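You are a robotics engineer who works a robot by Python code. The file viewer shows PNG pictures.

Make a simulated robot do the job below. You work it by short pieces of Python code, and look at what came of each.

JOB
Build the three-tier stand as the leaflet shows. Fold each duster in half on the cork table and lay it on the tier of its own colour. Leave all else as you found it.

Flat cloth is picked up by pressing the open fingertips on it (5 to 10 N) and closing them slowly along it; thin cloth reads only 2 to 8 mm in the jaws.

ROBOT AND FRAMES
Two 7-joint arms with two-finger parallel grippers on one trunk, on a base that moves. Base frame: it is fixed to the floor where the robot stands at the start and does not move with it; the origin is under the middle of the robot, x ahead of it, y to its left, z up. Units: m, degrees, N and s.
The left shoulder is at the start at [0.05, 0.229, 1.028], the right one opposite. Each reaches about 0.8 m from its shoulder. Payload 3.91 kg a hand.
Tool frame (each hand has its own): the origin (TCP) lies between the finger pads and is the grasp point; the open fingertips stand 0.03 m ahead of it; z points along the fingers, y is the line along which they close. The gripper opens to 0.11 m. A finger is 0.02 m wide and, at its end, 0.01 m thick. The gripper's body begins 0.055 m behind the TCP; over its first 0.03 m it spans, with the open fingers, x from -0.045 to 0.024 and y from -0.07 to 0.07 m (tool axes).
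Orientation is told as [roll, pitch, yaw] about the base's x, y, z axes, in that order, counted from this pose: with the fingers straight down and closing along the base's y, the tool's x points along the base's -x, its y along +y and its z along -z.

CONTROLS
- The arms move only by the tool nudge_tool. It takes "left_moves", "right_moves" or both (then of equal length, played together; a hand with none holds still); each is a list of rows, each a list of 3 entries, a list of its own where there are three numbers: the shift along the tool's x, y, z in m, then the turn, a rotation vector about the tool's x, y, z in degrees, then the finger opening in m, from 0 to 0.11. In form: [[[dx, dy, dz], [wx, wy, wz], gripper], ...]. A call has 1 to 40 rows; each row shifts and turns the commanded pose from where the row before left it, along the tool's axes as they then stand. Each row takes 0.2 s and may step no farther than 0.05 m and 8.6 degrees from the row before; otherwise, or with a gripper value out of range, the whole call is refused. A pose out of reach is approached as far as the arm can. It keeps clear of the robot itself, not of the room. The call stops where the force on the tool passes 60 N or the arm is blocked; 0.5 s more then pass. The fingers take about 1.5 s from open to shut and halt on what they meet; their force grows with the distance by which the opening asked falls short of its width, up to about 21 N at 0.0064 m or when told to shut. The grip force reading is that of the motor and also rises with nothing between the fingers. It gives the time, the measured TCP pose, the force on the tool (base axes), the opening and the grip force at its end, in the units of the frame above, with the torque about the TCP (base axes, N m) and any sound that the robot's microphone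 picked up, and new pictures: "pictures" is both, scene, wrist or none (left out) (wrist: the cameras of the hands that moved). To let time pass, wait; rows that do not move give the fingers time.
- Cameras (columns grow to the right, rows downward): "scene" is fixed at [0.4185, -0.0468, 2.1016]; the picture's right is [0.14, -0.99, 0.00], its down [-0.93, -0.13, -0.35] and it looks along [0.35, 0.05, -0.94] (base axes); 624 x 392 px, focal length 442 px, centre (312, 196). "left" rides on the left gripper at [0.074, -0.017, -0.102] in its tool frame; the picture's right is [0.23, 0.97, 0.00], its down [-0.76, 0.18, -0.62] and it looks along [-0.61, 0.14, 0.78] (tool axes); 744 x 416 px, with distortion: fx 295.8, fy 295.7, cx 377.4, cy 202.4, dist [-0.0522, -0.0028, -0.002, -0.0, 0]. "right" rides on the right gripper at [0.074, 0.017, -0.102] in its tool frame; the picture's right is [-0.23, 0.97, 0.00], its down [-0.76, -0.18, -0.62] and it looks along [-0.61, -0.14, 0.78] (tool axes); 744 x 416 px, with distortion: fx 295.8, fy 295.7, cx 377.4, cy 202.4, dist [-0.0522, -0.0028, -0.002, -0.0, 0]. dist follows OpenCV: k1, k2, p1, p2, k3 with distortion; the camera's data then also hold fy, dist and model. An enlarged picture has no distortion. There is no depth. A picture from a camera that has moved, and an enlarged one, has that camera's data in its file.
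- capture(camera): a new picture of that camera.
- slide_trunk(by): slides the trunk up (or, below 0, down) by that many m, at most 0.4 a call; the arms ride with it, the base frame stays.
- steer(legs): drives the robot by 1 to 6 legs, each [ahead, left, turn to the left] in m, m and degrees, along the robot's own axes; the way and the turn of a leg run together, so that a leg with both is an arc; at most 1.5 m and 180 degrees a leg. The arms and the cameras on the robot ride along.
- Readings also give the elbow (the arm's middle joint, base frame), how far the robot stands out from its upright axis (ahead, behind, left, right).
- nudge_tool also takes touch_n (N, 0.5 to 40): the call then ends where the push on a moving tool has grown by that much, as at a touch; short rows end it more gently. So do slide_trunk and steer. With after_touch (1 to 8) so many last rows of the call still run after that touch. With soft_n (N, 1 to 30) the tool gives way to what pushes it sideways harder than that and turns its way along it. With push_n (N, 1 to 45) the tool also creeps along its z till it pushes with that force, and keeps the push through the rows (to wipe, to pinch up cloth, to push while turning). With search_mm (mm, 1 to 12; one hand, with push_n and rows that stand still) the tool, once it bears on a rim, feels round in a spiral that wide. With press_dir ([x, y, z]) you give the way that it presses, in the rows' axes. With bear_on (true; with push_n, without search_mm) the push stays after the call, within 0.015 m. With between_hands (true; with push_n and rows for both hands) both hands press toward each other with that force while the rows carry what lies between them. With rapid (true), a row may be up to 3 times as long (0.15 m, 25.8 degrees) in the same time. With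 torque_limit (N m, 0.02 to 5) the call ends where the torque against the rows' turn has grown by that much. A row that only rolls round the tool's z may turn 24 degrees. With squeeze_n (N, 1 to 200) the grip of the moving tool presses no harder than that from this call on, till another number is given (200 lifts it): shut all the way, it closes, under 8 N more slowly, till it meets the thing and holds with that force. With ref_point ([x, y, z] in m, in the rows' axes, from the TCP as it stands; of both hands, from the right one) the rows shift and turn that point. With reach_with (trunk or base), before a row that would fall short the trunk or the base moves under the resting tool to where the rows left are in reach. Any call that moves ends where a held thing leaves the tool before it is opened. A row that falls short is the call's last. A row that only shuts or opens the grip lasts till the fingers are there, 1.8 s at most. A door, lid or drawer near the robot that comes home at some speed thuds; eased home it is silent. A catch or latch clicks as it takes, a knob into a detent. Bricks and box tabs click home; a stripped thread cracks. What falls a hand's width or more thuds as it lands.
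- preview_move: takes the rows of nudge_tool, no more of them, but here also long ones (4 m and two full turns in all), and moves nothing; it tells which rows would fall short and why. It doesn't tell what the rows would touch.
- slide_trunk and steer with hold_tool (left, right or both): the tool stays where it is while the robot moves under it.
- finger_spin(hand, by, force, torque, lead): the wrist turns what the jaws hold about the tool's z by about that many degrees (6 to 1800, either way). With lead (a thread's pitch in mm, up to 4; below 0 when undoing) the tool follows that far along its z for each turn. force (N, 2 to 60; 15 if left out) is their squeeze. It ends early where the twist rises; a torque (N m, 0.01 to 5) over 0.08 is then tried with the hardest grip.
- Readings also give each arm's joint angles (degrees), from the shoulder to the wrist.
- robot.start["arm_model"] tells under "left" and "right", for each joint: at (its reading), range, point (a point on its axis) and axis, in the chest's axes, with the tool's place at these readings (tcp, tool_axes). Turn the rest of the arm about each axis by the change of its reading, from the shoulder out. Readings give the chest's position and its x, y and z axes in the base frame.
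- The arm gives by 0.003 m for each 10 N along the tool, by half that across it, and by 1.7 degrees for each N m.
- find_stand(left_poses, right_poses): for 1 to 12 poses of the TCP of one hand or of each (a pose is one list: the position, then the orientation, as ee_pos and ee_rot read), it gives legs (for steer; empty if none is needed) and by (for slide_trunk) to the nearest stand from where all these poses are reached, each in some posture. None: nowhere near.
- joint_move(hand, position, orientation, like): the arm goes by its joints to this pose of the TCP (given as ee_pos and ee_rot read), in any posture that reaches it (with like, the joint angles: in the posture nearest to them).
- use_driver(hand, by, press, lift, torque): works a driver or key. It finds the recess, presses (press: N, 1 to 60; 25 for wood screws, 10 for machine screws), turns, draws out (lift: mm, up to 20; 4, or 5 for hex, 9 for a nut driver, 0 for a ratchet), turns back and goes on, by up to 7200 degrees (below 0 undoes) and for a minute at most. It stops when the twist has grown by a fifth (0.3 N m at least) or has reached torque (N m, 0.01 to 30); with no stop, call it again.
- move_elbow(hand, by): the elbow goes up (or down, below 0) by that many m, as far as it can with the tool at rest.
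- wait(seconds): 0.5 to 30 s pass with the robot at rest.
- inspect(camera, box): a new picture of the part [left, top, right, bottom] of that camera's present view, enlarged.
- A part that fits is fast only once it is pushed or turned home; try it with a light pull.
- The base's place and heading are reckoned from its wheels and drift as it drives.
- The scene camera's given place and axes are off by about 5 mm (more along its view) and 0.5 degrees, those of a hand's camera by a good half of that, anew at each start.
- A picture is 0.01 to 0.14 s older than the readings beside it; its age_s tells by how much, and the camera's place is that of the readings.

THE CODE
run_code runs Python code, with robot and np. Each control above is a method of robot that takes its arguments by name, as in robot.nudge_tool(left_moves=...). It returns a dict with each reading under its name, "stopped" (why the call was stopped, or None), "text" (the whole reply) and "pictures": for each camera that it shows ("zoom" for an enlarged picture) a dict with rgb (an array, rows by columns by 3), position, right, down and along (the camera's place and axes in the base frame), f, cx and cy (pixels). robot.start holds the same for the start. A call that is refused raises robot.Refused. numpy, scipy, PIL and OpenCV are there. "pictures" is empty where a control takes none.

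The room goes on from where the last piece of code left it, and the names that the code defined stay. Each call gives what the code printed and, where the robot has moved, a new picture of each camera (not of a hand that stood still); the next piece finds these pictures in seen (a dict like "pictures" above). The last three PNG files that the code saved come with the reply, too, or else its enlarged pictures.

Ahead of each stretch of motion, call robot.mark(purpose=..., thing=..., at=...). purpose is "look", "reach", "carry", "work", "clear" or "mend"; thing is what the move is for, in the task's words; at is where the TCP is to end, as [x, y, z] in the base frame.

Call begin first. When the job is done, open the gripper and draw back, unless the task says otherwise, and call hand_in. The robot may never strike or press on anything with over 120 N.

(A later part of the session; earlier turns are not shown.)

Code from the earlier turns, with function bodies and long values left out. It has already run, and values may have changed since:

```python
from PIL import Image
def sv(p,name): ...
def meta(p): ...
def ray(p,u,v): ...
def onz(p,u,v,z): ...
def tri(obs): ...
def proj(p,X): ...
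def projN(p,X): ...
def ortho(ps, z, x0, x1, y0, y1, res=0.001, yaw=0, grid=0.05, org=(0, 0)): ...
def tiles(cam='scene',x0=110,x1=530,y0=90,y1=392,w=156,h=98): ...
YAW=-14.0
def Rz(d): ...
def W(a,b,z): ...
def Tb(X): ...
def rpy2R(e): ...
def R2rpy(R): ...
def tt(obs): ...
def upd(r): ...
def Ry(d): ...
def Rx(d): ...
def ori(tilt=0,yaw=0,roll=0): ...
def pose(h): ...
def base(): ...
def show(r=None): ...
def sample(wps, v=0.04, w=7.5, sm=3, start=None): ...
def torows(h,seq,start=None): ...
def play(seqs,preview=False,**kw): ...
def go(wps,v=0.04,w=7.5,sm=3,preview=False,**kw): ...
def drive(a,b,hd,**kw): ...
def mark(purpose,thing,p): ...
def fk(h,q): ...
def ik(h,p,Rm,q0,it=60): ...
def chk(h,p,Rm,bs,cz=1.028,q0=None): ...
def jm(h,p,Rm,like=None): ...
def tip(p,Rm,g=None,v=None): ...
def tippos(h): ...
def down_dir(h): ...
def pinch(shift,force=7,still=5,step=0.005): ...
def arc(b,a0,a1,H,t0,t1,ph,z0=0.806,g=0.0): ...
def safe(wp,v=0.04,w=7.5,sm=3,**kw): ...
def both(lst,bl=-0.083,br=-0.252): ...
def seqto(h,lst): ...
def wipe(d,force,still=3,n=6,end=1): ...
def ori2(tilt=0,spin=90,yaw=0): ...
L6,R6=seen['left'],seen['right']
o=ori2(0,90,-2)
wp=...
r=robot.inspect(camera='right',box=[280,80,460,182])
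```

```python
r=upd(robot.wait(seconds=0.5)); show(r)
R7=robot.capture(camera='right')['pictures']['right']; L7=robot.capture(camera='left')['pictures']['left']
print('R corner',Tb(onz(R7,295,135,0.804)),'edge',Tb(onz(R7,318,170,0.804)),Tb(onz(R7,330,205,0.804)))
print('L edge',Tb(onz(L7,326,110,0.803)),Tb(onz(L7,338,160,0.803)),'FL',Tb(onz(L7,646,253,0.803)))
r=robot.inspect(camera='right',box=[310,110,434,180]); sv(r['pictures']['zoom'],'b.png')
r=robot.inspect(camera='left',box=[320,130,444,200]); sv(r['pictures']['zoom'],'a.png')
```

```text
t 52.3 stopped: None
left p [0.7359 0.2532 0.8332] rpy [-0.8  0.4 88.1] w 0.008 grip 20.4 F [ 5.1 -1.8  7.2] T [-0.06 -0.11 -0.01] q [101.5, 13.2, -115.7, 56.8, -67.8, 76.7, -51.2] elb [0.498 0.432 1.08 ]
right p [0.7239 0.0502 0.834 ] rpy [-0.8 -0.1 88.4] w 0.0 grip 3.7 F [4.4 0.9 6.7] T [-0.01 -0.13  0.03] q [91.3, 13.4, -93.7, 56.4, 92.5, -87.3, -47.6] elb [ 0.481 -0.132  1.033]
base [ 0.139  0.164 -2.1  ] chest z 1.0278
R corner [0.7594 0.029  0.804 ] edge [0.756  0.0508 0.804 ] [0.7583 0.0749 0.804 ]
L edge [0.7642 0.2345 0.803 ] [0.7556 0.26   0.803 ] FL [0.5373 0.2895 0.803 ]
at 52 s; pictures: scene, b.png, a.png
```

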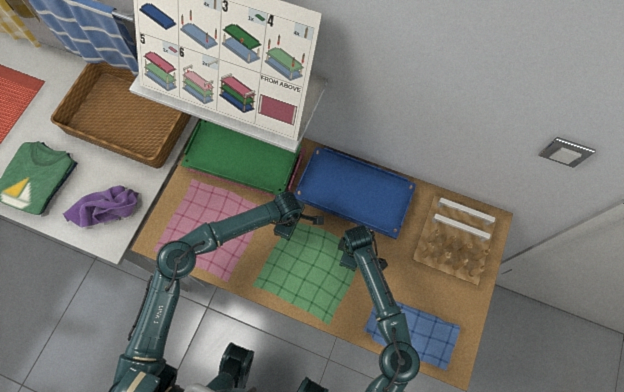

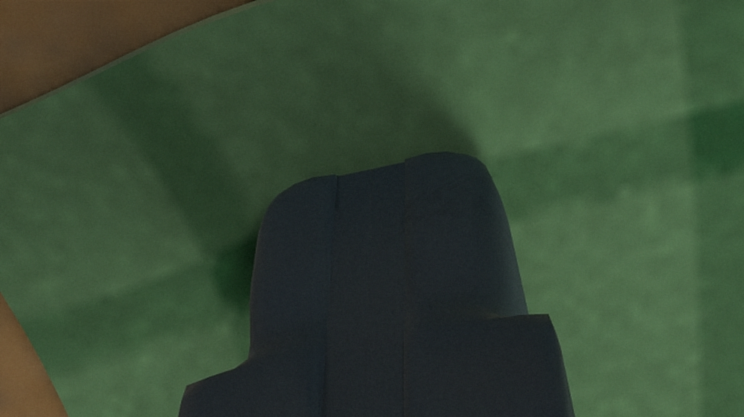

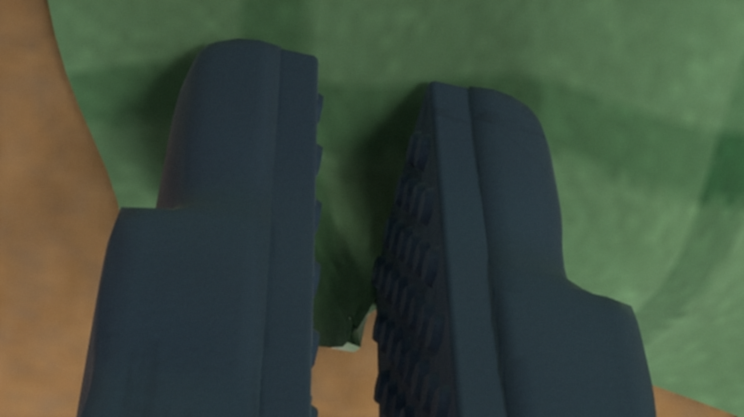

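```python
mark('mend','green duster',(0.72,0.046,0.834))
o=ori2(0,90,-2)
sq={'right':seqto('right',[((0.7245,0.050,0.812),o,0.0),((0.726,0.049,0.816),o,0.012),((0.729,0.047,0.816),o,0.03),((0.731,0.045,0.814),o,0.046),((0.731,0.045,0.811),o,0.046)])}
r=play(sq)
r=pinch({'right':(-0.012,0,0)},force=8,still=4,step=0.0046); show(r); print(tippos('left'),tippos('right'))
r=robot.inspect(camera='right',box=[280,80,460,182]); sv(r['pictures']['zoom'],'b.png')
```

```text
t 57.0 stopped: None
left p [0.7351 0.2535 0.8331] rpy [-0.7  0.3 88.1] w 0.008 grip 20.8 F [ 3.4 -1.2  7.4] T [-0.02 -0.1  -0.03] q [101.5, 13.2, -115.8, 56.8, -67.8, 76.8, -51.2] elb [0.498 0.432 1.08 ]
right p [0.7195 0.0441 0.8341] rpy [-0.2  0.3 87.7] w 0.0036 grip 5.3 F [5.7 0.9 7.8] T [-0.01 -0.15  0.  ] q [91.0, 14.4, -93.0, 57.7, 91.9, -88.3, -46.6] elb [ 0.48  -0.137  1.032]
base [ 0.139  0.164 -2.1  ] chest z 1.0277
  > right joints allow a turn about the tool's z of: [220.0, -120.0]
[0.7355 0.2533 0.8031] [0.7196 0.0439 0.8041]
at 57 s; pictures: scene, right, b.png
```

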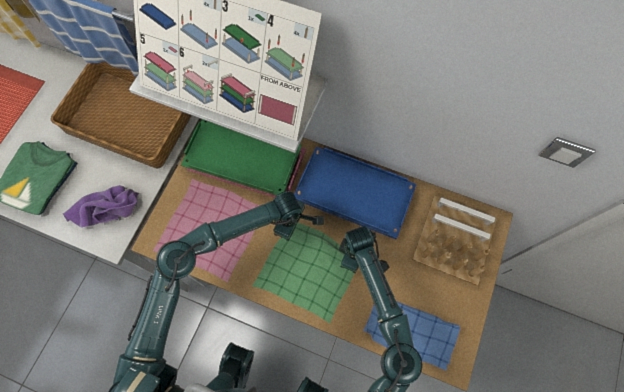

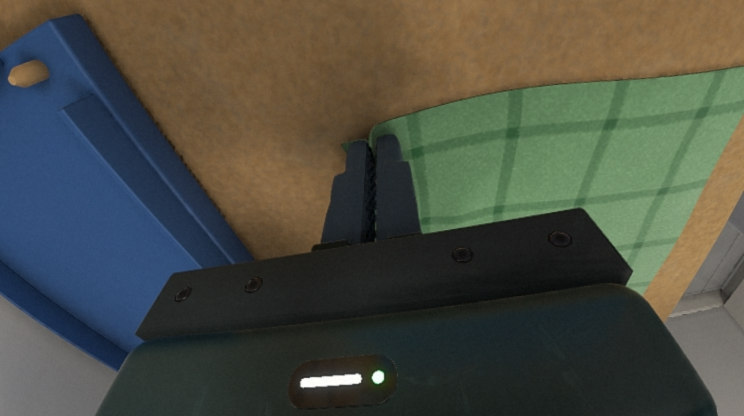

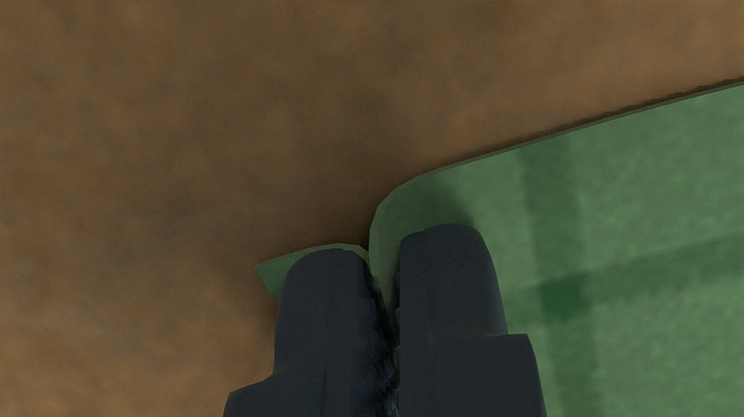

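```python
r=robot.inspect(camera='scene',box=[245,205,375,335]); Zg=r['pictures']['zoom']
Image.fromarray(ortho([Zg],0.80,0.48,0.82,0.0,0.32,res=0.0005,yaw=YAW,grid=0.02)).save('c.png')
L7=robot.capture(camera='left')['pictures']['left']; sv(L7,'a.png')
R7=seen['right']
print('R stripes',Tb(onz(R7,411,165,0.804)),Tb(onz(R7,513,134,0.804)),Tb(onz(R7,611,123,0.804)),Tb(onz(R7,715,105,0.804)),'front',Tb(onz(R7,742,125,0.804)))
```

```text
R stripes [0.7036 0.0542 0.804 ] [0.6517 0.05   0.804 ] [0.604  0.0562 0.804 ] [0.5508 0.059  0.804 ] front [0.529  0.0747 0.804 ]
at 57 s; pictures: c.png, a.png
```

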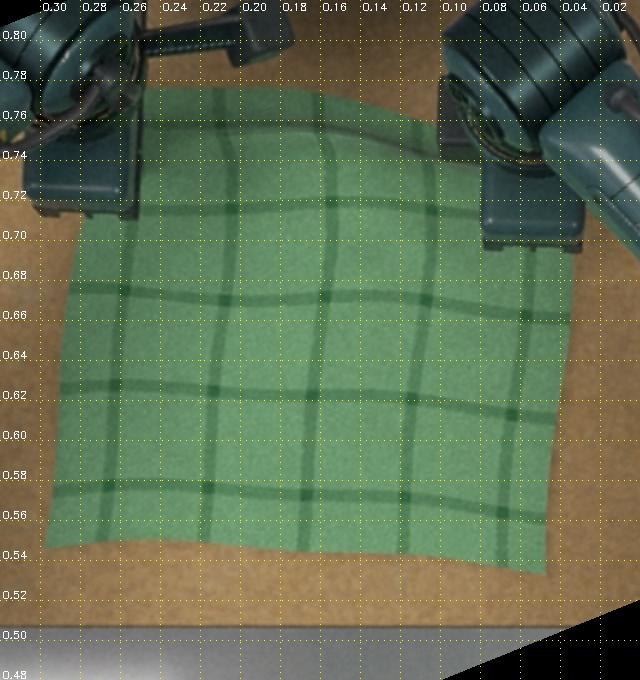

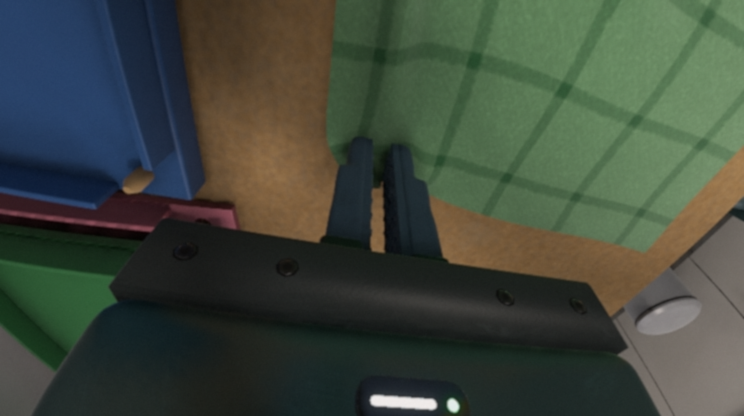

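```python
mark('work','green duster',(0.56,0.16,0.84))
def foldpath(p0,p1,H,t1,yaw,spin=90):
    p0=np.array(p0);p1=np.array(p1); out=[]
    for f,hh,tf in((0.08,0.22,0.0),(0.42,0.98,0.3),(0.52,1.0,0.45),(1.0,0.0,1.0)):
        p=p0+(p1-p0)*f; p[2]=p[2]+H*hh
        out.append(tip(p,ori2(t1*tf,spin,yaw),0.0))
    return out
wp={'left':foldpath(tippos('left'),(0.587,0.265,0.819),0.062,45,-3),'right':foldpath(tippos('right'),(0.574,0.057,0.820),0.062,45,-3)}
r=safe(wp,v=0.02); show(r); print(tippos('left'),tippos('right'))
r=robot.inspect(camera='scene',box=[245,225,375,335]); Zg=r['pictures']['zoom']; sv(Zg,'c.png')
```

```text
13 rows; every row is in reach
t 58.6 stopped: stopped in row 5 (left hand): the held thing left the tool; the commanded pose is now the measured one
left p [0.6922 0.2565 0.8709] rpy [-6.4 -0.3 86.9] w 0.0 grip 0.1 F [-0.   0.1  0.1] T [-0.03 -0.01 -0.01] q [110.5, 21.7, -116.5, 79.2, -72.6, 72.5, -39.3] elb [0.478 0.478 1.123]
right p [0.6766 0.0477 0.8722] rpy [-6.2 -0.1 87.3] w 0.0028 grip 3.7 F [-0.2  0.3  0. ] T [-0.03 -0.01 -0.01] q [94.9, 23.5, -91.4, 79.8, 89.2, -87.9, -33.1] elb [ 0.464 -0.183  1.052]
base [ 0.139  0.164 -2.1  ] chest z 1.0277
  > left joints allow a turn about the tool's z of: [130.0, -220.0]
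  > right joints allow a turn about the tool's z of: [200.0, -130.0]
  > stopped in row 5 (left hand): the held thing left the tool; the commanded pose is now the measured one
[0.6956 0.2565 0.8411] [0.6798 0.0476 0.8424]
at 59 s; pictures: scene, right, left, c.png
```

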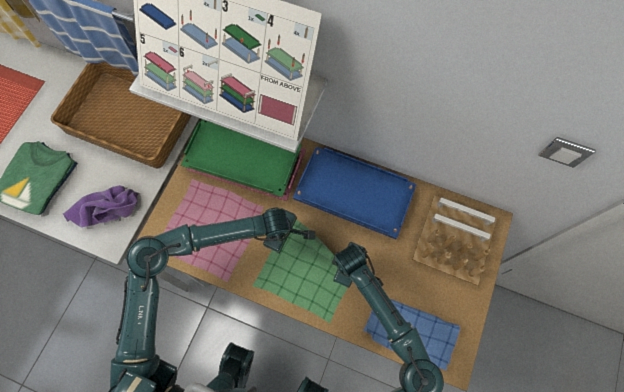

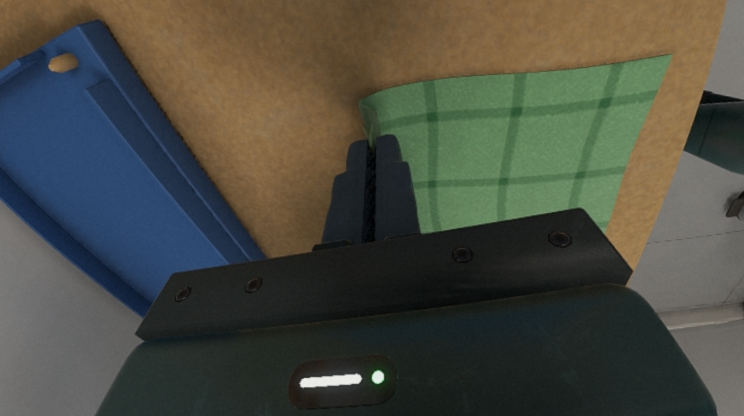

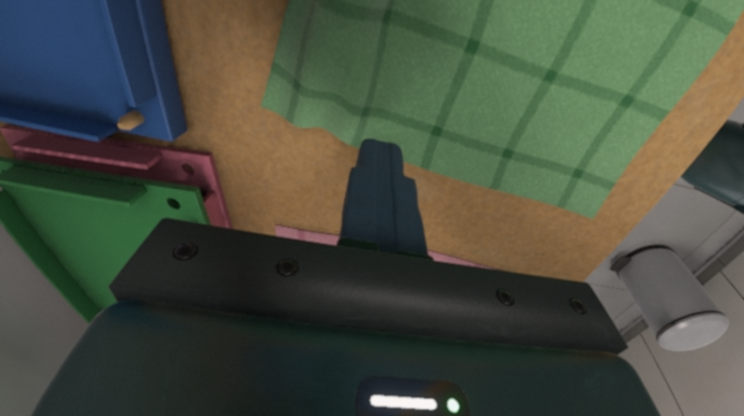

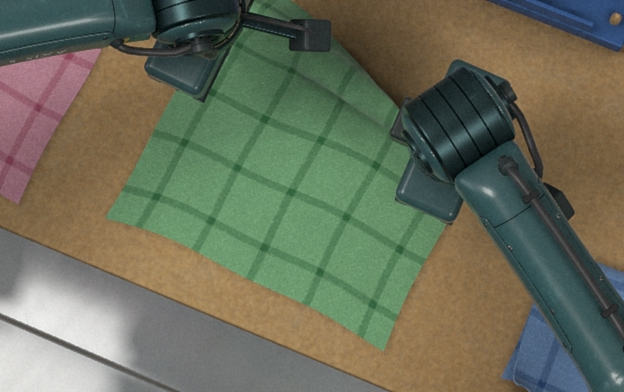

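```python
L8=seen['left']
c=Tb(onz(L8,262,106,0.803)); print('corner',c,'edge',Tb(onz(L8,273,65,0.805)),'side',Tb(onz(L8,355,146,0.803)),'FL',Tb(onz(L8,594,217,0.803)))
mark('mend','green duster',(0.73,0.256,0.833))
o=ori2(0,90,-4)
a=c[0]-0.031; b=c[1]-0.018
r=safe({'left':[tip((a,b,0.835),o,0.048),tip((a,b,0.810),o,0.048,0.012)]},v=0.025)
r=pinch({'left':(-0.012,0,0)},force=8,still=4,step=0.0048); show(r); print(tippos('left'),tippos('right'))
r=robot.inspect(camera='left',box=[290,80,470,182]); sv(r['pictures']['zoom'],'a.png')
```

```text
corner [0.7728 0.2605 0.803 ] edge [0.7641 0.2338 0.805 ] side [0.7116 0.2746 0.803 ] FL [0.5361 0.2893 0.803 ]
7 rows; every row is in reach
t 63.7 stopped: None
left p [0.7324 0.2421 0.8326] rpy [-0.6  0.  86.3] w 0.0042 grip 3.4 F [ 4.7 -1.1  7.7] T [-0.01 -0.16 -0.01] q [100.9, 12.1, -114.4, 56.6, -68.9, 77.6, -51.5] elb [0.5   0.427 1.077]
right p [0.6765 0.0475 0.8723] rpy [-6.1 -0.1 87.3] w 0.0028 grip 4.1 F [-0.1  0.2  0.2] T [-0.01 -0.01  0.  ] q [94.9, 23.5, -91.4, 79.8, 89.2, -88.0, -33.2] elb [ 0.465 -0.183  1.052]
base [ 0.139  0.164 -2.1  ] chest z 1.0277
  > left joints allow a turn about the tool's z of: [120.0, -230.0]
[0.7327 0.2421 0.8026] [0.6797 0.0474 0.8425]
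at 64 s; pictures: scene, left, a.png
```

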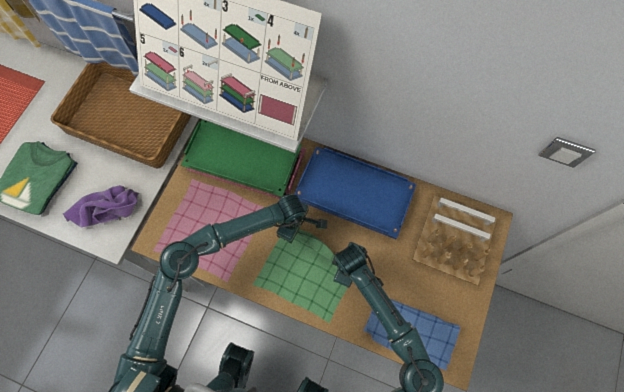

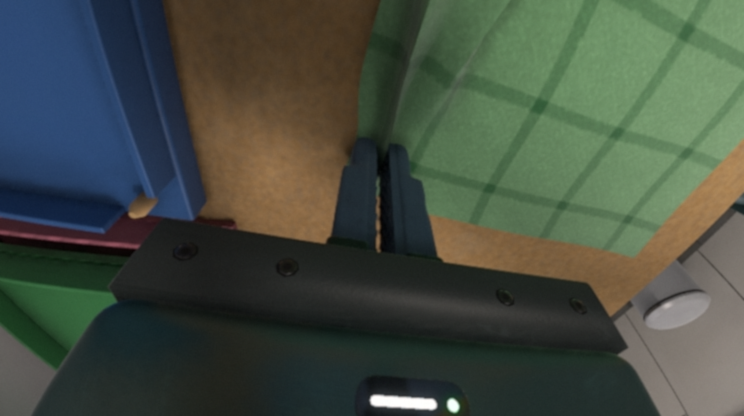

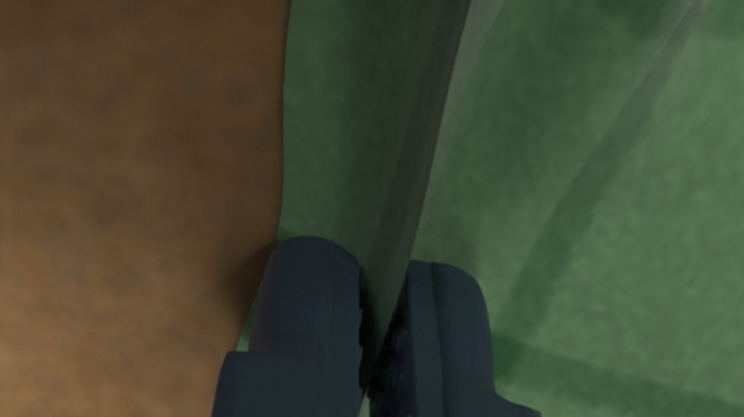

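```python
print('FL',Tb(onz(seen['left'],641,257,0.803)))
mark('work','green duster',(0.56,0.16,0.84))
wp={'left':[tip((0.72,0.246,0.822),ori2(0,90,-3),0.0),tip((0.672,0.256,0.872),ori2(13,90,-3),0.0),tip((0.657,0.258,0.873),ori2(20,90,-3),0.0),tip((0.587,0.266,0.819),ori2(45,90,-3),0.0)],
    'right':[tip((0.678,0.047,0.846),ori2(6,90,-3),0.0),tip((0.658,0.049,0.872),ori2(13,90,-3),0.0),tip((0.644,0.050,0.873),ori2(20,90,-3),0.0),tip((0.574,0.057,0.820),ori2(45,90,-3),0.0)]}
r=safe(wp,v=0.02); show(r); print(tippos('left'),tippos('right'))
r=robot.inspect(camera='scene',box=[245,225,375,335]); Zg=r['pictures']['zoom']; sv(Zg,'c.png')
```

```text
FL [0.535  0.2896 0.803 ]
13 rows; every row is in reach
t 66.8 stopped: None
left p [0.5632 0.2678 0.837 ] rpy [-44.5   0.1  86.4] w 0.0024 grip 20.6 F [-0.  -1.6  0.9] T [ 0.01  0.13 -0.01] q [115.1, 31.7, -128.4, 135.6, -139.1, 71.4, 27.2] elb [0.452 0.531 1.132]
right p [0.5528 0.0583 0.8404] rpy [-45.    0.   86.8] w 0.0028 grip 4.3 F [0.2 1.2 0. ] T [-0.01  0.05  0.03] q [92.8, 32.5, -104.7, 132.9, 38.8, -90.2, 16.3] elb [ 0.443 -0.228  1.036]
base [ 0.139  0.164 -2.1  ] chest z 1.0276
  > left joints allow a turn about the tool's z of: [220.0, -200.0]
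  > right joints allow a turn about the tool's z of: [240.0, -230.0]
[0.5842 0.2665 0.8156] [0.574  0.0571 0.8192]
at 67 s; pictures: scene, right, left, c.png
```

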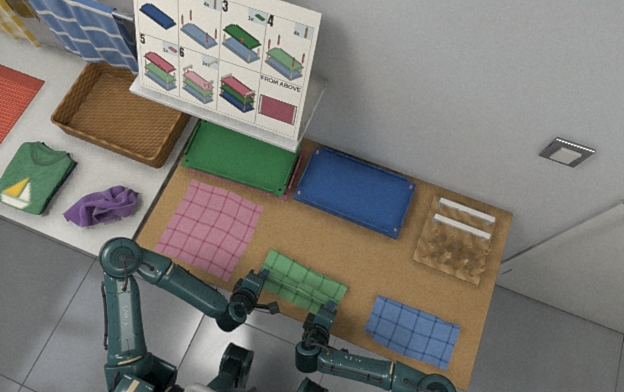

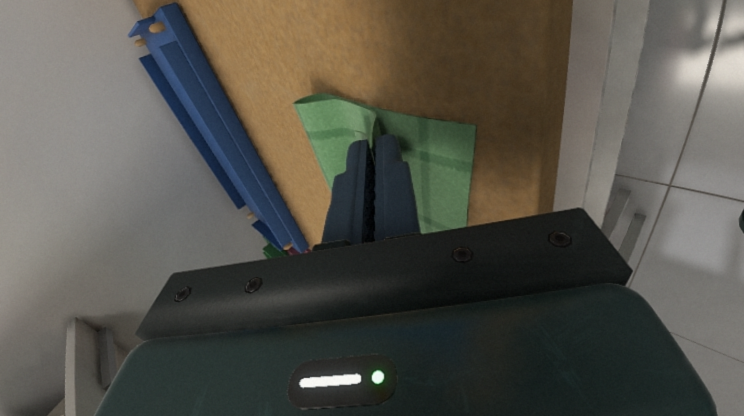

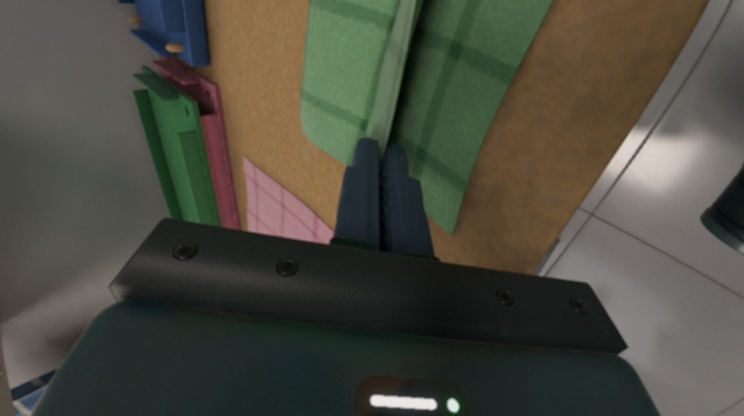

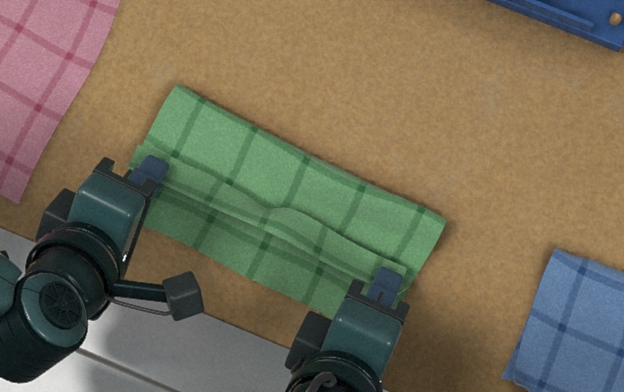

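```python
mark('clear','green duster',(0.53,0.16,0.90))
def release_tilted(hands,gs=(0.008,0.018,0.03,0.042,0.05,0.05,0.05),back=(0,0,0.002,0.008,0.02,0.034,0.045),up=(0,0,0,0,0.002,0.008,0.015)):
    sq={}
    for h in hands:
        p,Rm=pose(h); y=Rm[:,1]*np.sign(Rm[2,1])
        sq[h]=[(p+y*g/2-Rm[:,2]*k+np.array([0,0,u]),Rm,g) for g,k,u in zip(gs,back,up)]
    return sq
sq=release_tilted(['left','right'],back=(0,0,0.002,0.007,0.016,0.025,0.03),up=(0,0,0,0,0.004,0.012,0.022))
pr=play(sq,preview=True)
r=play(sq); show(r)
r=robot.inspect(camera='scene',box=[245,225,375,335]); Zg=r['pictures']['zoom']; sv(Zg,'c.png')
```

```text
7 rows; every row is in reach
t 68.6 stopped: None
left p [0.5605 0.2683 0.8974] rpy [-44.4   0.2  86.9] w 0.0502 grip 0.0 F [-0.1 -0.3  0.7] T [0.02 0.04 0.02] q [125.5, 34.0, -124.0, 137.3, -125.7, 70.0, 21.2] elb [0.424 0.541 1.174]
right p [0.5495 0.0582 0.9017] rpy [-44.9  -0.1  87. ] w 0.0496 grip 0.0 F [0.4 0.6 0.1] T [-0.08  0.06 -0.02] q [100.2, 33.7, -97.7, 134.6, 50.7, -92.3, 13.0] elb [ 0.436 -0.232  1.073]
base [ 0.139  0.164 -2.1  ] chest z 1.0281
  > left joints allow a turn about the tool's z of: [210.0, -200.0]
  > right joints allow a turn about the tool's z of: [180.0, -220.0]
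at 69 s; pictures: scene, right, left, c.png
```

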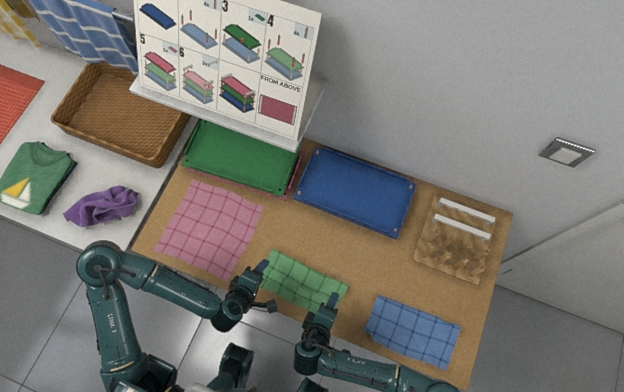

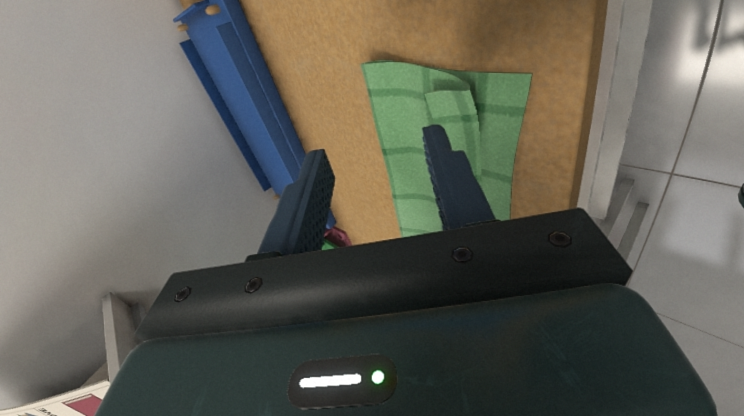

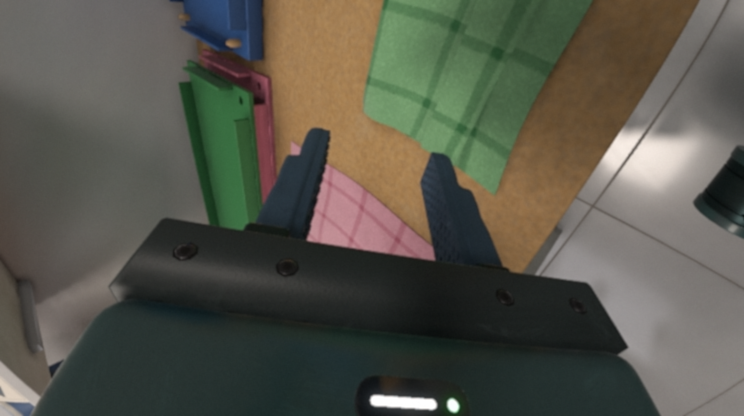

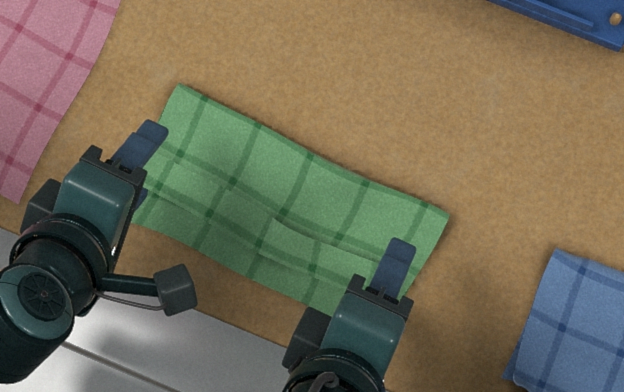

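```python
r=robot.inspect(camera='right',box=[310,40,600,240]); ZR9=r['pictures']['zoom']; sv(ZR9,'a.png')
r=robot.inspect(camera='left',box=[320,0,640,200]); ZL9=r['pictures']['zoom']; sv(ZL9,'b.png')
r=robot.inspect(camera='scene',box=[250,245,354,322]); Zg=r['pictures']['zoom']
Image.fromarray(ortho([Zg],0.803,0.50,0.72,0.0,0.33,res=0.0004,yaw=YAW,grid=0.02)).save('c.png')
```

```text
at 69 s; pictures: a.png, b.png, c.png
```

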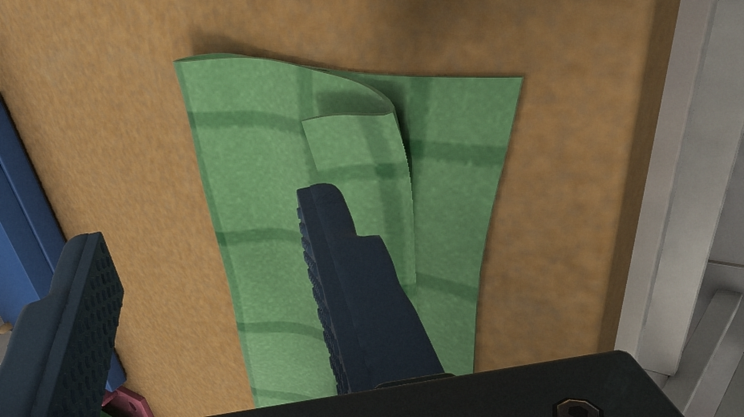

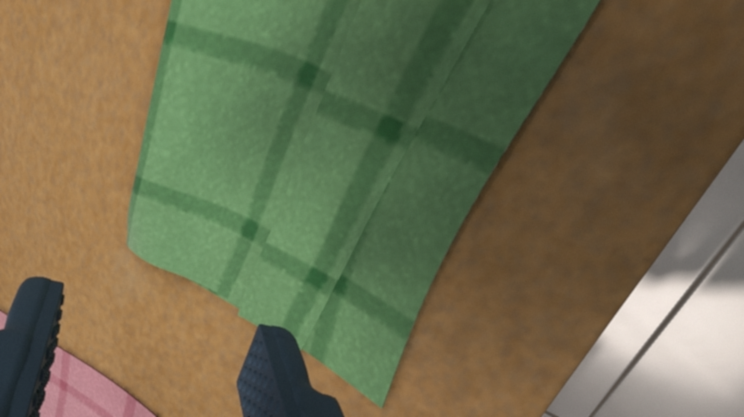

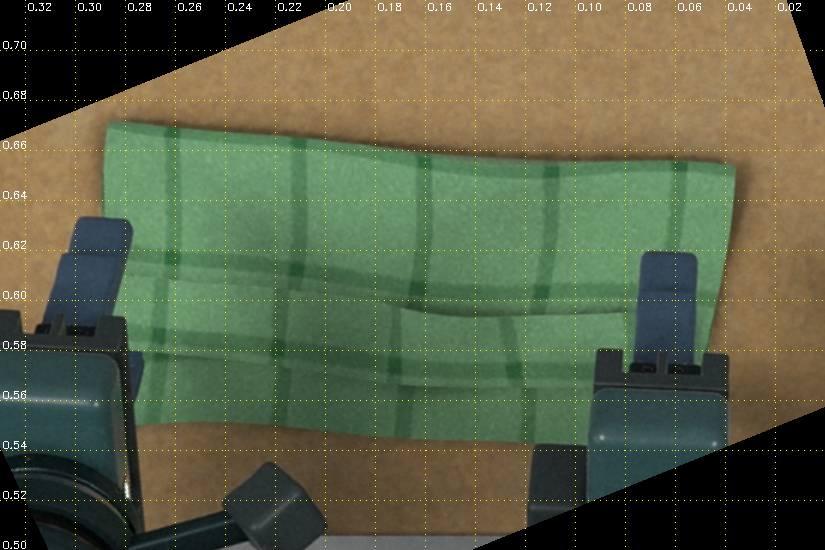

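```python
R9,L9=seen['right'],seen['left']
print('hem edge R',Tb(onz(ZR9,303,122,0.815)),Tb(onz(ZR9,315,170,0.812)),'front',Tb(onz(ZR9,522,77,0.804)),Tb(onz(ZR9,490,230,0.804)),'fold',Tb(onz(ZR9,215,235,0.812)))
print('hem edge L',Tb(onz(ZL9,268,235,0.808)),Tb(onz(ZL9,325,85,0.808)),'front',Tb(onz(ZL9,384,406,0.803)),Tb(onz(ZL9,500,160,0.803)),'fold',Tb(onz(ZL9,130,245,0.81)))
def pad(a,b,z,o,g,v=None):
    # pose that puts the inner edge of the far fingertip at (a,b,z)
    y=o[:,1]*np.sign(o[0,1]); return tip(np.array([a,b,z])-y*g/2,o,g,v)
o=ori2(-3,90,-3)
mark('mend','green duster',(0.50,0.16,0.84))
wp={'left':[pad(0.612,0.245,0.85,ori2(8,90,-3),0.07),pad(0.613,0.245,0.811,o,0.07,0.02)],'right':[pad(0.602,0.08,0.85,ori2(8,90,-3),0.07),pad(0.602,0.08,0.812,o,0.07,0.02)]}
r=safe(wp,w=8.2)
r=wipe({'left':(0,0,0),'right':(0,0,0)},1.5,still=3,n=1,end=0); show(r); print(tippos('left'),tippos('right'))
```

```text
hem edge R [0.5887 0.0521 0.815 ] [0.5897 0.0701 0.812 ] front [0.5258 0.0438 0.804 ] [0.5333 0.0885 0.804 ] fold [0.6537 0.1069 0.812 ]
hem edge L [0.5963 0.2537 0.808 ] [0.593  0.2075 0.808 ] front [0.5366 0.291  0.803 ] [0.5396 0.2133 0.803 ] fold [0.6571 0.2804 0.81  ]
9 rows; every row is in reach
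t 71.9 stopped: None
left p [0.5797 0.2468 0.841 ] rpy [ 2.9 -0.1 86.8] w 0.0692 grip 0.0 F [-0.3  0.2  0.2] T [-0.03 -0.04  0.  ] q [112.1, 26.7, -117.5, 100.7, -70.1, 71.7, -25.7] elb [0.467 0.504 1.126]
right p [0.5687 0.082  0.8416] rpy [ 2.9  0.1 87. ] w 0.0688 grip 0.0 F [-0.1  0.1 -0.3] T [-0.02 -0.    0.  ] q [90.8, 25.8, -90.2, 98.7, 93.5, -91.0, -16.2] elb [ 0.461 -0.194  1.031]
base [ 0.139  0.164 -2.1  ] chest z 1.0267
  > left joints allow a turn about the tool's z of: [150.0, -210.0]
  > right joints allow a turn about the tool's z of: [190.0, -150.0]
[0.5782 0.2469 0.811 ] [0.5672 0.0821 0.8116]
at 72 s; pictures: scene, right, left
```

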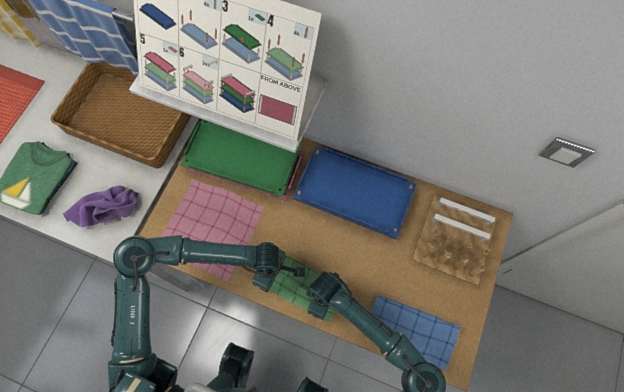

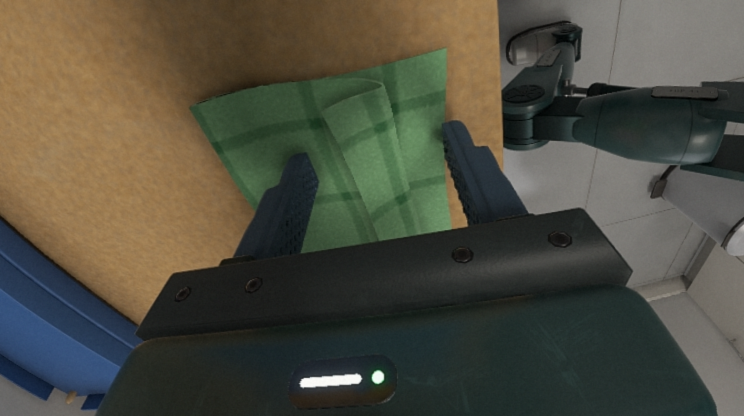

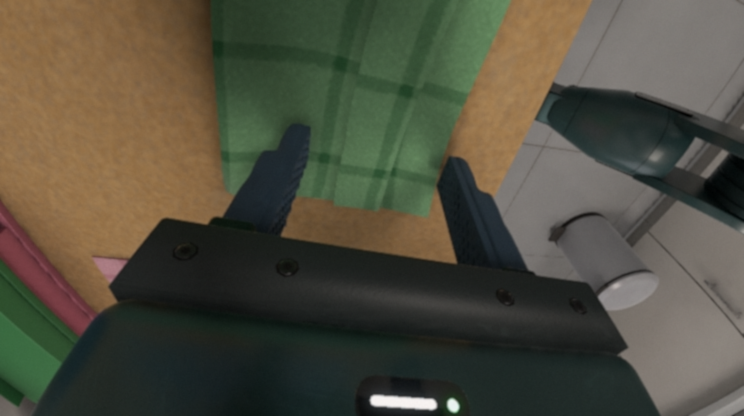

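```python
wp={'left':[pad(0.609,0.247,0.8058,o,0.07,0.006),pad(0.548,0.250,0.8058,o,0.07,0.011)],'right':[pad(0.599,0.082,0.8066,o,0.07,0.006),pad(0.539,0.083,0.8066,o,0.07,0.011)]}
r=safe(wp,sm=2); show(r)
r=robot.inspect(camera='scene',box=[250,245,354,322]); Zg=r['pictures']['zoom']
Image.fromarray(ortho([Zg],0.803,0.50,0.72,0.0,0.33,res=0.0004,yaw=YAW,grid=0.02)).save('c.png')
```

```text
8 rows; every row is in reach
t 74.0 stopped: None
left p [0.5144 0.252  0.8376] rpy [ 2.8  0.  86.8] w 0.0692 grip 0.1 F [0.1 0.2 0.2] T [-0.03 -0.01  0.  ] q [114.8, 30.7, -117.9, 116.1, -73.4, 69.0, -14.6] elb [0.454 0.523 1.134]
right p [0.5058 0.085  0.8382] rpy [ 2.8  0.2 87. ] w 0.069 grip 0.3 F [0.6 0.  0.8] T [-0.03 -0.01  0.  ] q [90.0, 28.8, -89.8, 113.0, 92.8, -90.6, -4.9] elb [ 0.453 -0.21   1.027]
base [ 0.139  0.164 -2.1  ] chest z 1.0267
  > left joints allow a turn about the tool's z of: [160.0, -200.0]
  > right joints allow a turn about the tool's z of: [180.0, -160.0]
at 74 s; pictures: scene, right, left, c.png
```

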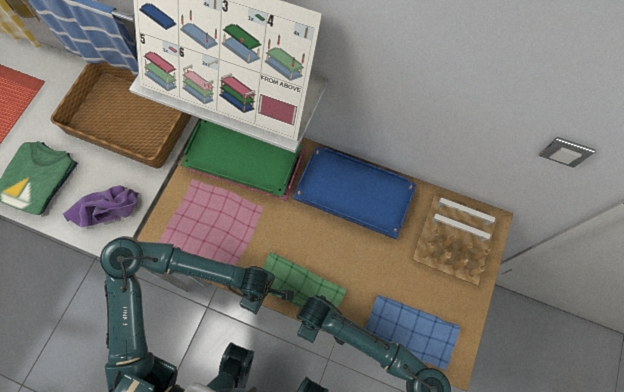

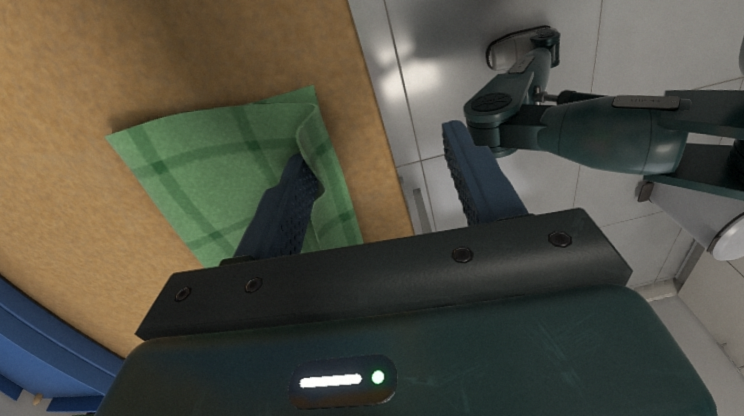

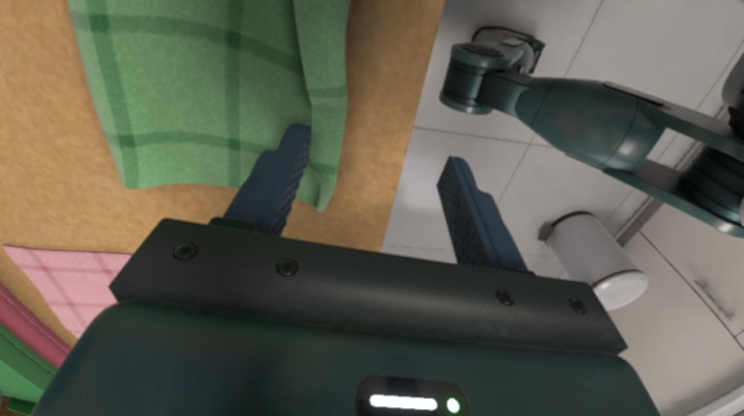

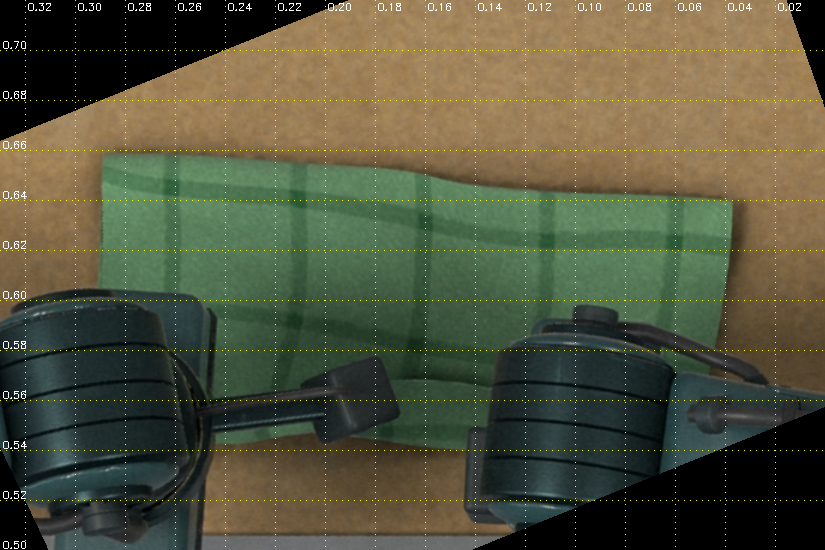

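```python
wp={'left':[pad(0.535,0.248,0.813,o,0.07,0.008),pad(0.507,0.245,0.815,o,0.07,0.012),pad(0.50,0.245,0.812,o,0.07,0.012),pad(0.505,0.245,0.85,o,0.06,0.02)],
    'right':[pad(0.526,0.084,0.814,o,0.07,0.008),pad(0.498,0.086,0.816,o,0.07,0.012),pad(0.491,0.086,0.813,o,0.07,0.012),pad(0.496,0.086,0.85,o,0.06,0.02)]}
r=safe(wp,sm=2); show(r)
r=robot.inspect(camera='scene',box=[250,245,354,322]); Zg=r['pictures']['zoom']
Image.fromarray(ortho([Zg],0.803,0.48,0.70,0.0,0.33,res=0.0004,yaw=YAW,grid=0.02)).save('c.png')
```

```text
8 rows; every row is in reach
t 76.1 stopped: None
left p [0.4764 0.2458 0.8819] rpy [ 3.1 -0.1 87.2] w 0.06 grip 0.0 F [-0.2  0.  -0.1] T [-0.02 -0.04  0.  ] q [120.9, 31.6, -113.7, 122.4, -67.3, 72.0, -9.5] elb [0.439 0.528 1.161]
right p [0.467  0.086  0.8817] rpy [ 3.2 -0.3 87. ] w 0.0596 grip 0.0 F [-0.1 -0.   0.1] T [-0.   -0.03  0.  ] q [94.8, 29.8, -86.1, 120.1, 100.0, -92.9, 1.7] elb [ 0.45  -0.214  1.052]
base [ 0.139  0.164 -2.1  ] chest z 1.0269
  > left joints allow a turn about the tool's z of: [170.0, -210.0]
  > right joints allow a turn about the tool's z of: [170.0, -170.0]
at 76 s; pictures: scene, right, left, c.png
```

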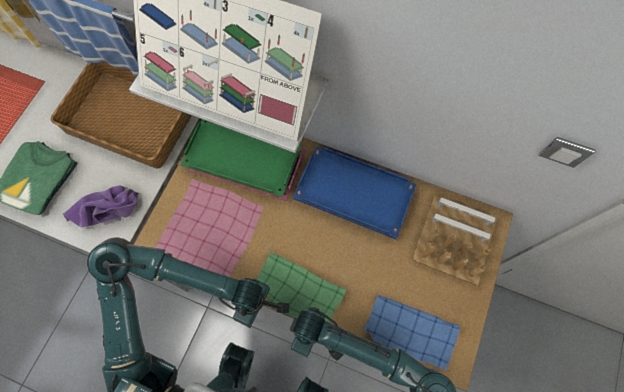

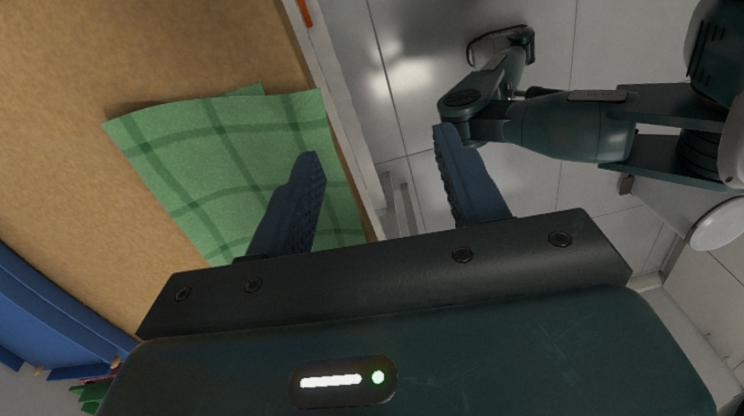

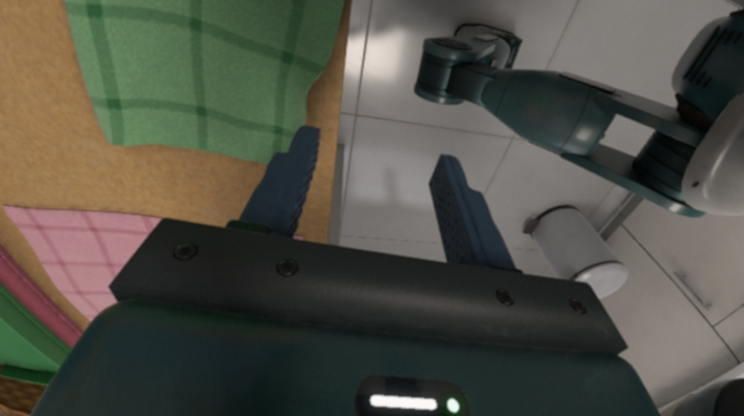

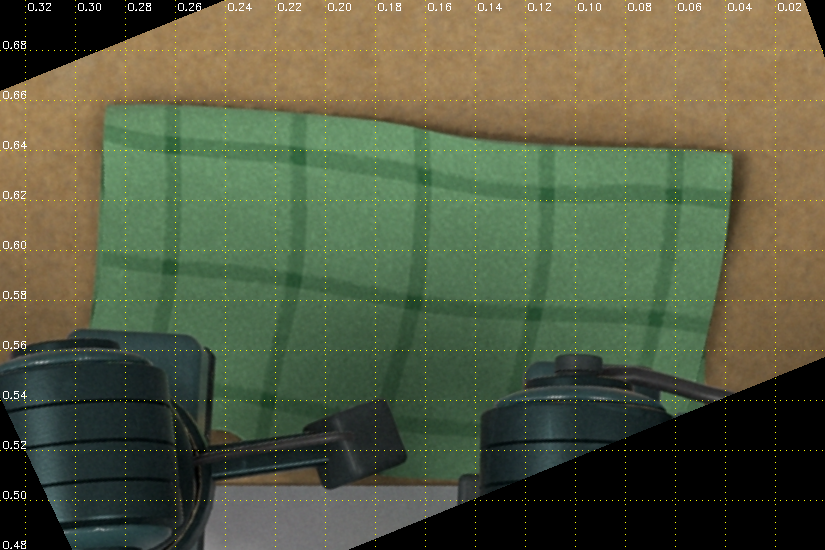

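```python
o=ori2(0,90,-3)
wp={'left':[tip((0.565,0.25,0.845),o,0.03),tip((0.572,0.252,0.8065),o,0.03,0.015)],'right':[tip((0.552,0.078,0.845),o,0.03),tip((0.558,0.076,0.8075),o,0.03,0.015)]}
r=safe(wp)
r=wipe({'left':(0.024,0.0,0),'right':(0.031,-0.002,0)},1.5,still=4,n=6); show(r); print(tippos('left'),tippos('right'))
r=robot.inspect(camera='scene',box=[250,245,354,322]); Zg=r['pictures']['zoom']
Image.fromarray(ortho([Zg],0.803,0.48,0.70,0.0,0.33,res=0.0004,yaw=YAW,grid=0.02)).save('c.png')
```

```text
7 rows; every row is in reach
t 80.3 stopped: None
left p [0.5958 0.2521 0.8339] rpy [ 0.3 -0.1 86.8] w 0.0302 grip 0.2 F [-1.   0.   1.7] T [-0.02 -0.04  0.  ] q [110.4, 27.2, -117.2, 99.2, -73.7, 70.9, -26.2] elb [0.468 0.506 1.118]
right p [0.589  0.0747 0.8357] rpy [ 0.2  0.1 87. ] w 0.03 grip 0.1 F [-1.2  0.1  1.6] T [0. 0. 0.] q [89.3, 26.1, -89.5, 96.4, 89.6, -90.4, -18.8] elb [ 0.46  -0.197  1.024]
base [ 0.139  0.164 -2.1  ] chest z 1.0277
  > left joints allow a turn about the tool's z of: [140.0, -210.0]
  > right joints allow a turn about the tool's z of: [190.0, -150.0]
[0.5956 0.2522 0.8039] [0.5889 0.0747 0.8057]
at 80 s; pictures: scene, right, left, c.png
```

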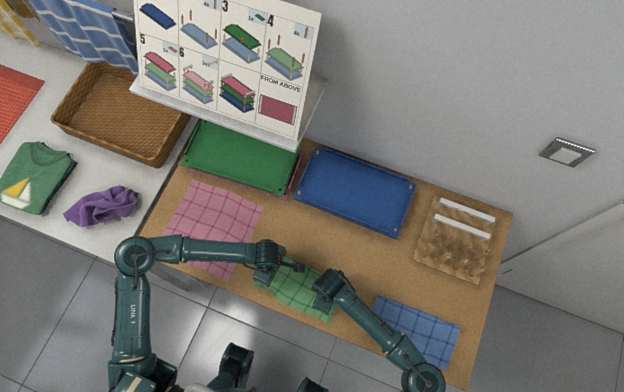

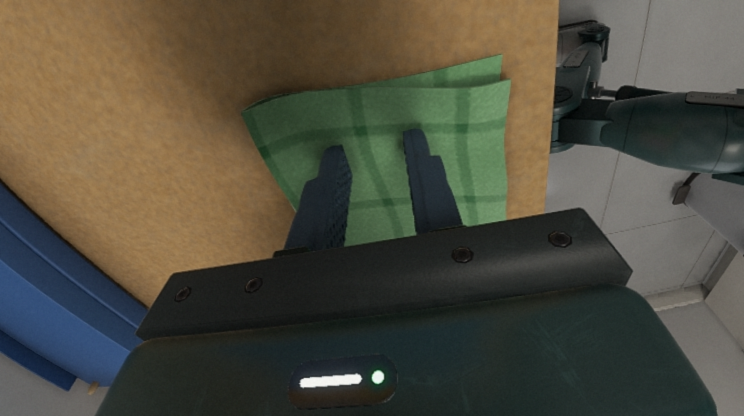

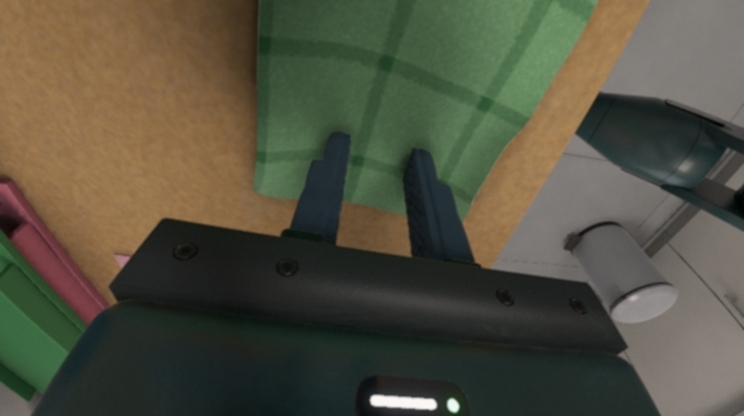

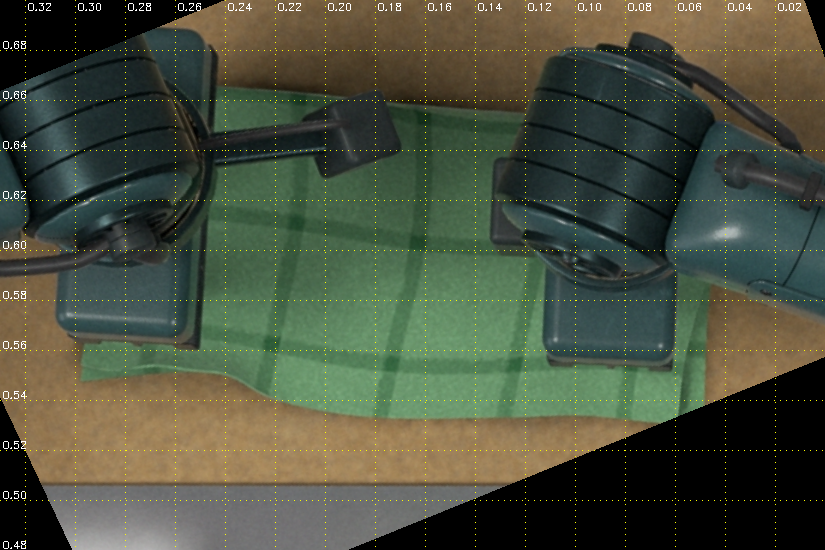

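```python
mark('clear','green duster',(0.60,0.16,0.93))
o=ori2(0,90,-3)
r=safe({'left':[tip(tippos('left')+[0,0,0.03],o,0.03),tip((0.66,0.28,0.92),ori2(0,90,-2),0.03)],'right':[tip(tippos('right')+[0,0,0.03],o,0.03),tip((0.58,-0.06,0.92),ori2(0,90,-2),0.046)]})
mark('reach','blue base',(0.833,0.118,0.855))
r=drive(0.198,-0.03,0); show(r)
T1=tiles(x0=240,x1=500,y0=135,y1=392)
Image.fromarray(ortho(T1,0.80,0.48,1.08,-0.38,0.36,res=0.0008,yaw=YAW)).save('c.png')
```

```text
7 rows; every row is in reach
t 84.6 stopped: None
left p [0.7138 0.1055 0.9494] rpy [-0.3  0.1 90.3] w 0.0304 grip 0.1 F [-0.2  0.3  0.2] T [-0.02 -0.04 -0.01] q [116.6, 26.8, -110.5, 81.0, -65.6, 86.3, -40.3] elb [0.504 0.322 1.149]
right p [ 0.6461 -0.2381  0.9489] rpy [-0.2  0.2 90.2] w 0.0452 grip 0.0 F [-0.1  0.3 -0.1] T [-0.03 -0.01  0.  ] q [99.4, 46.3, -82.0, 101.5, 99.3, -103.2, -33.6] elb [ 0.469 -0.469  1.068]
base [ 0.195 -0.031 -0.2  ] chest z 1.0276
at 85 s; pictures: scene, right, left, c.png
```

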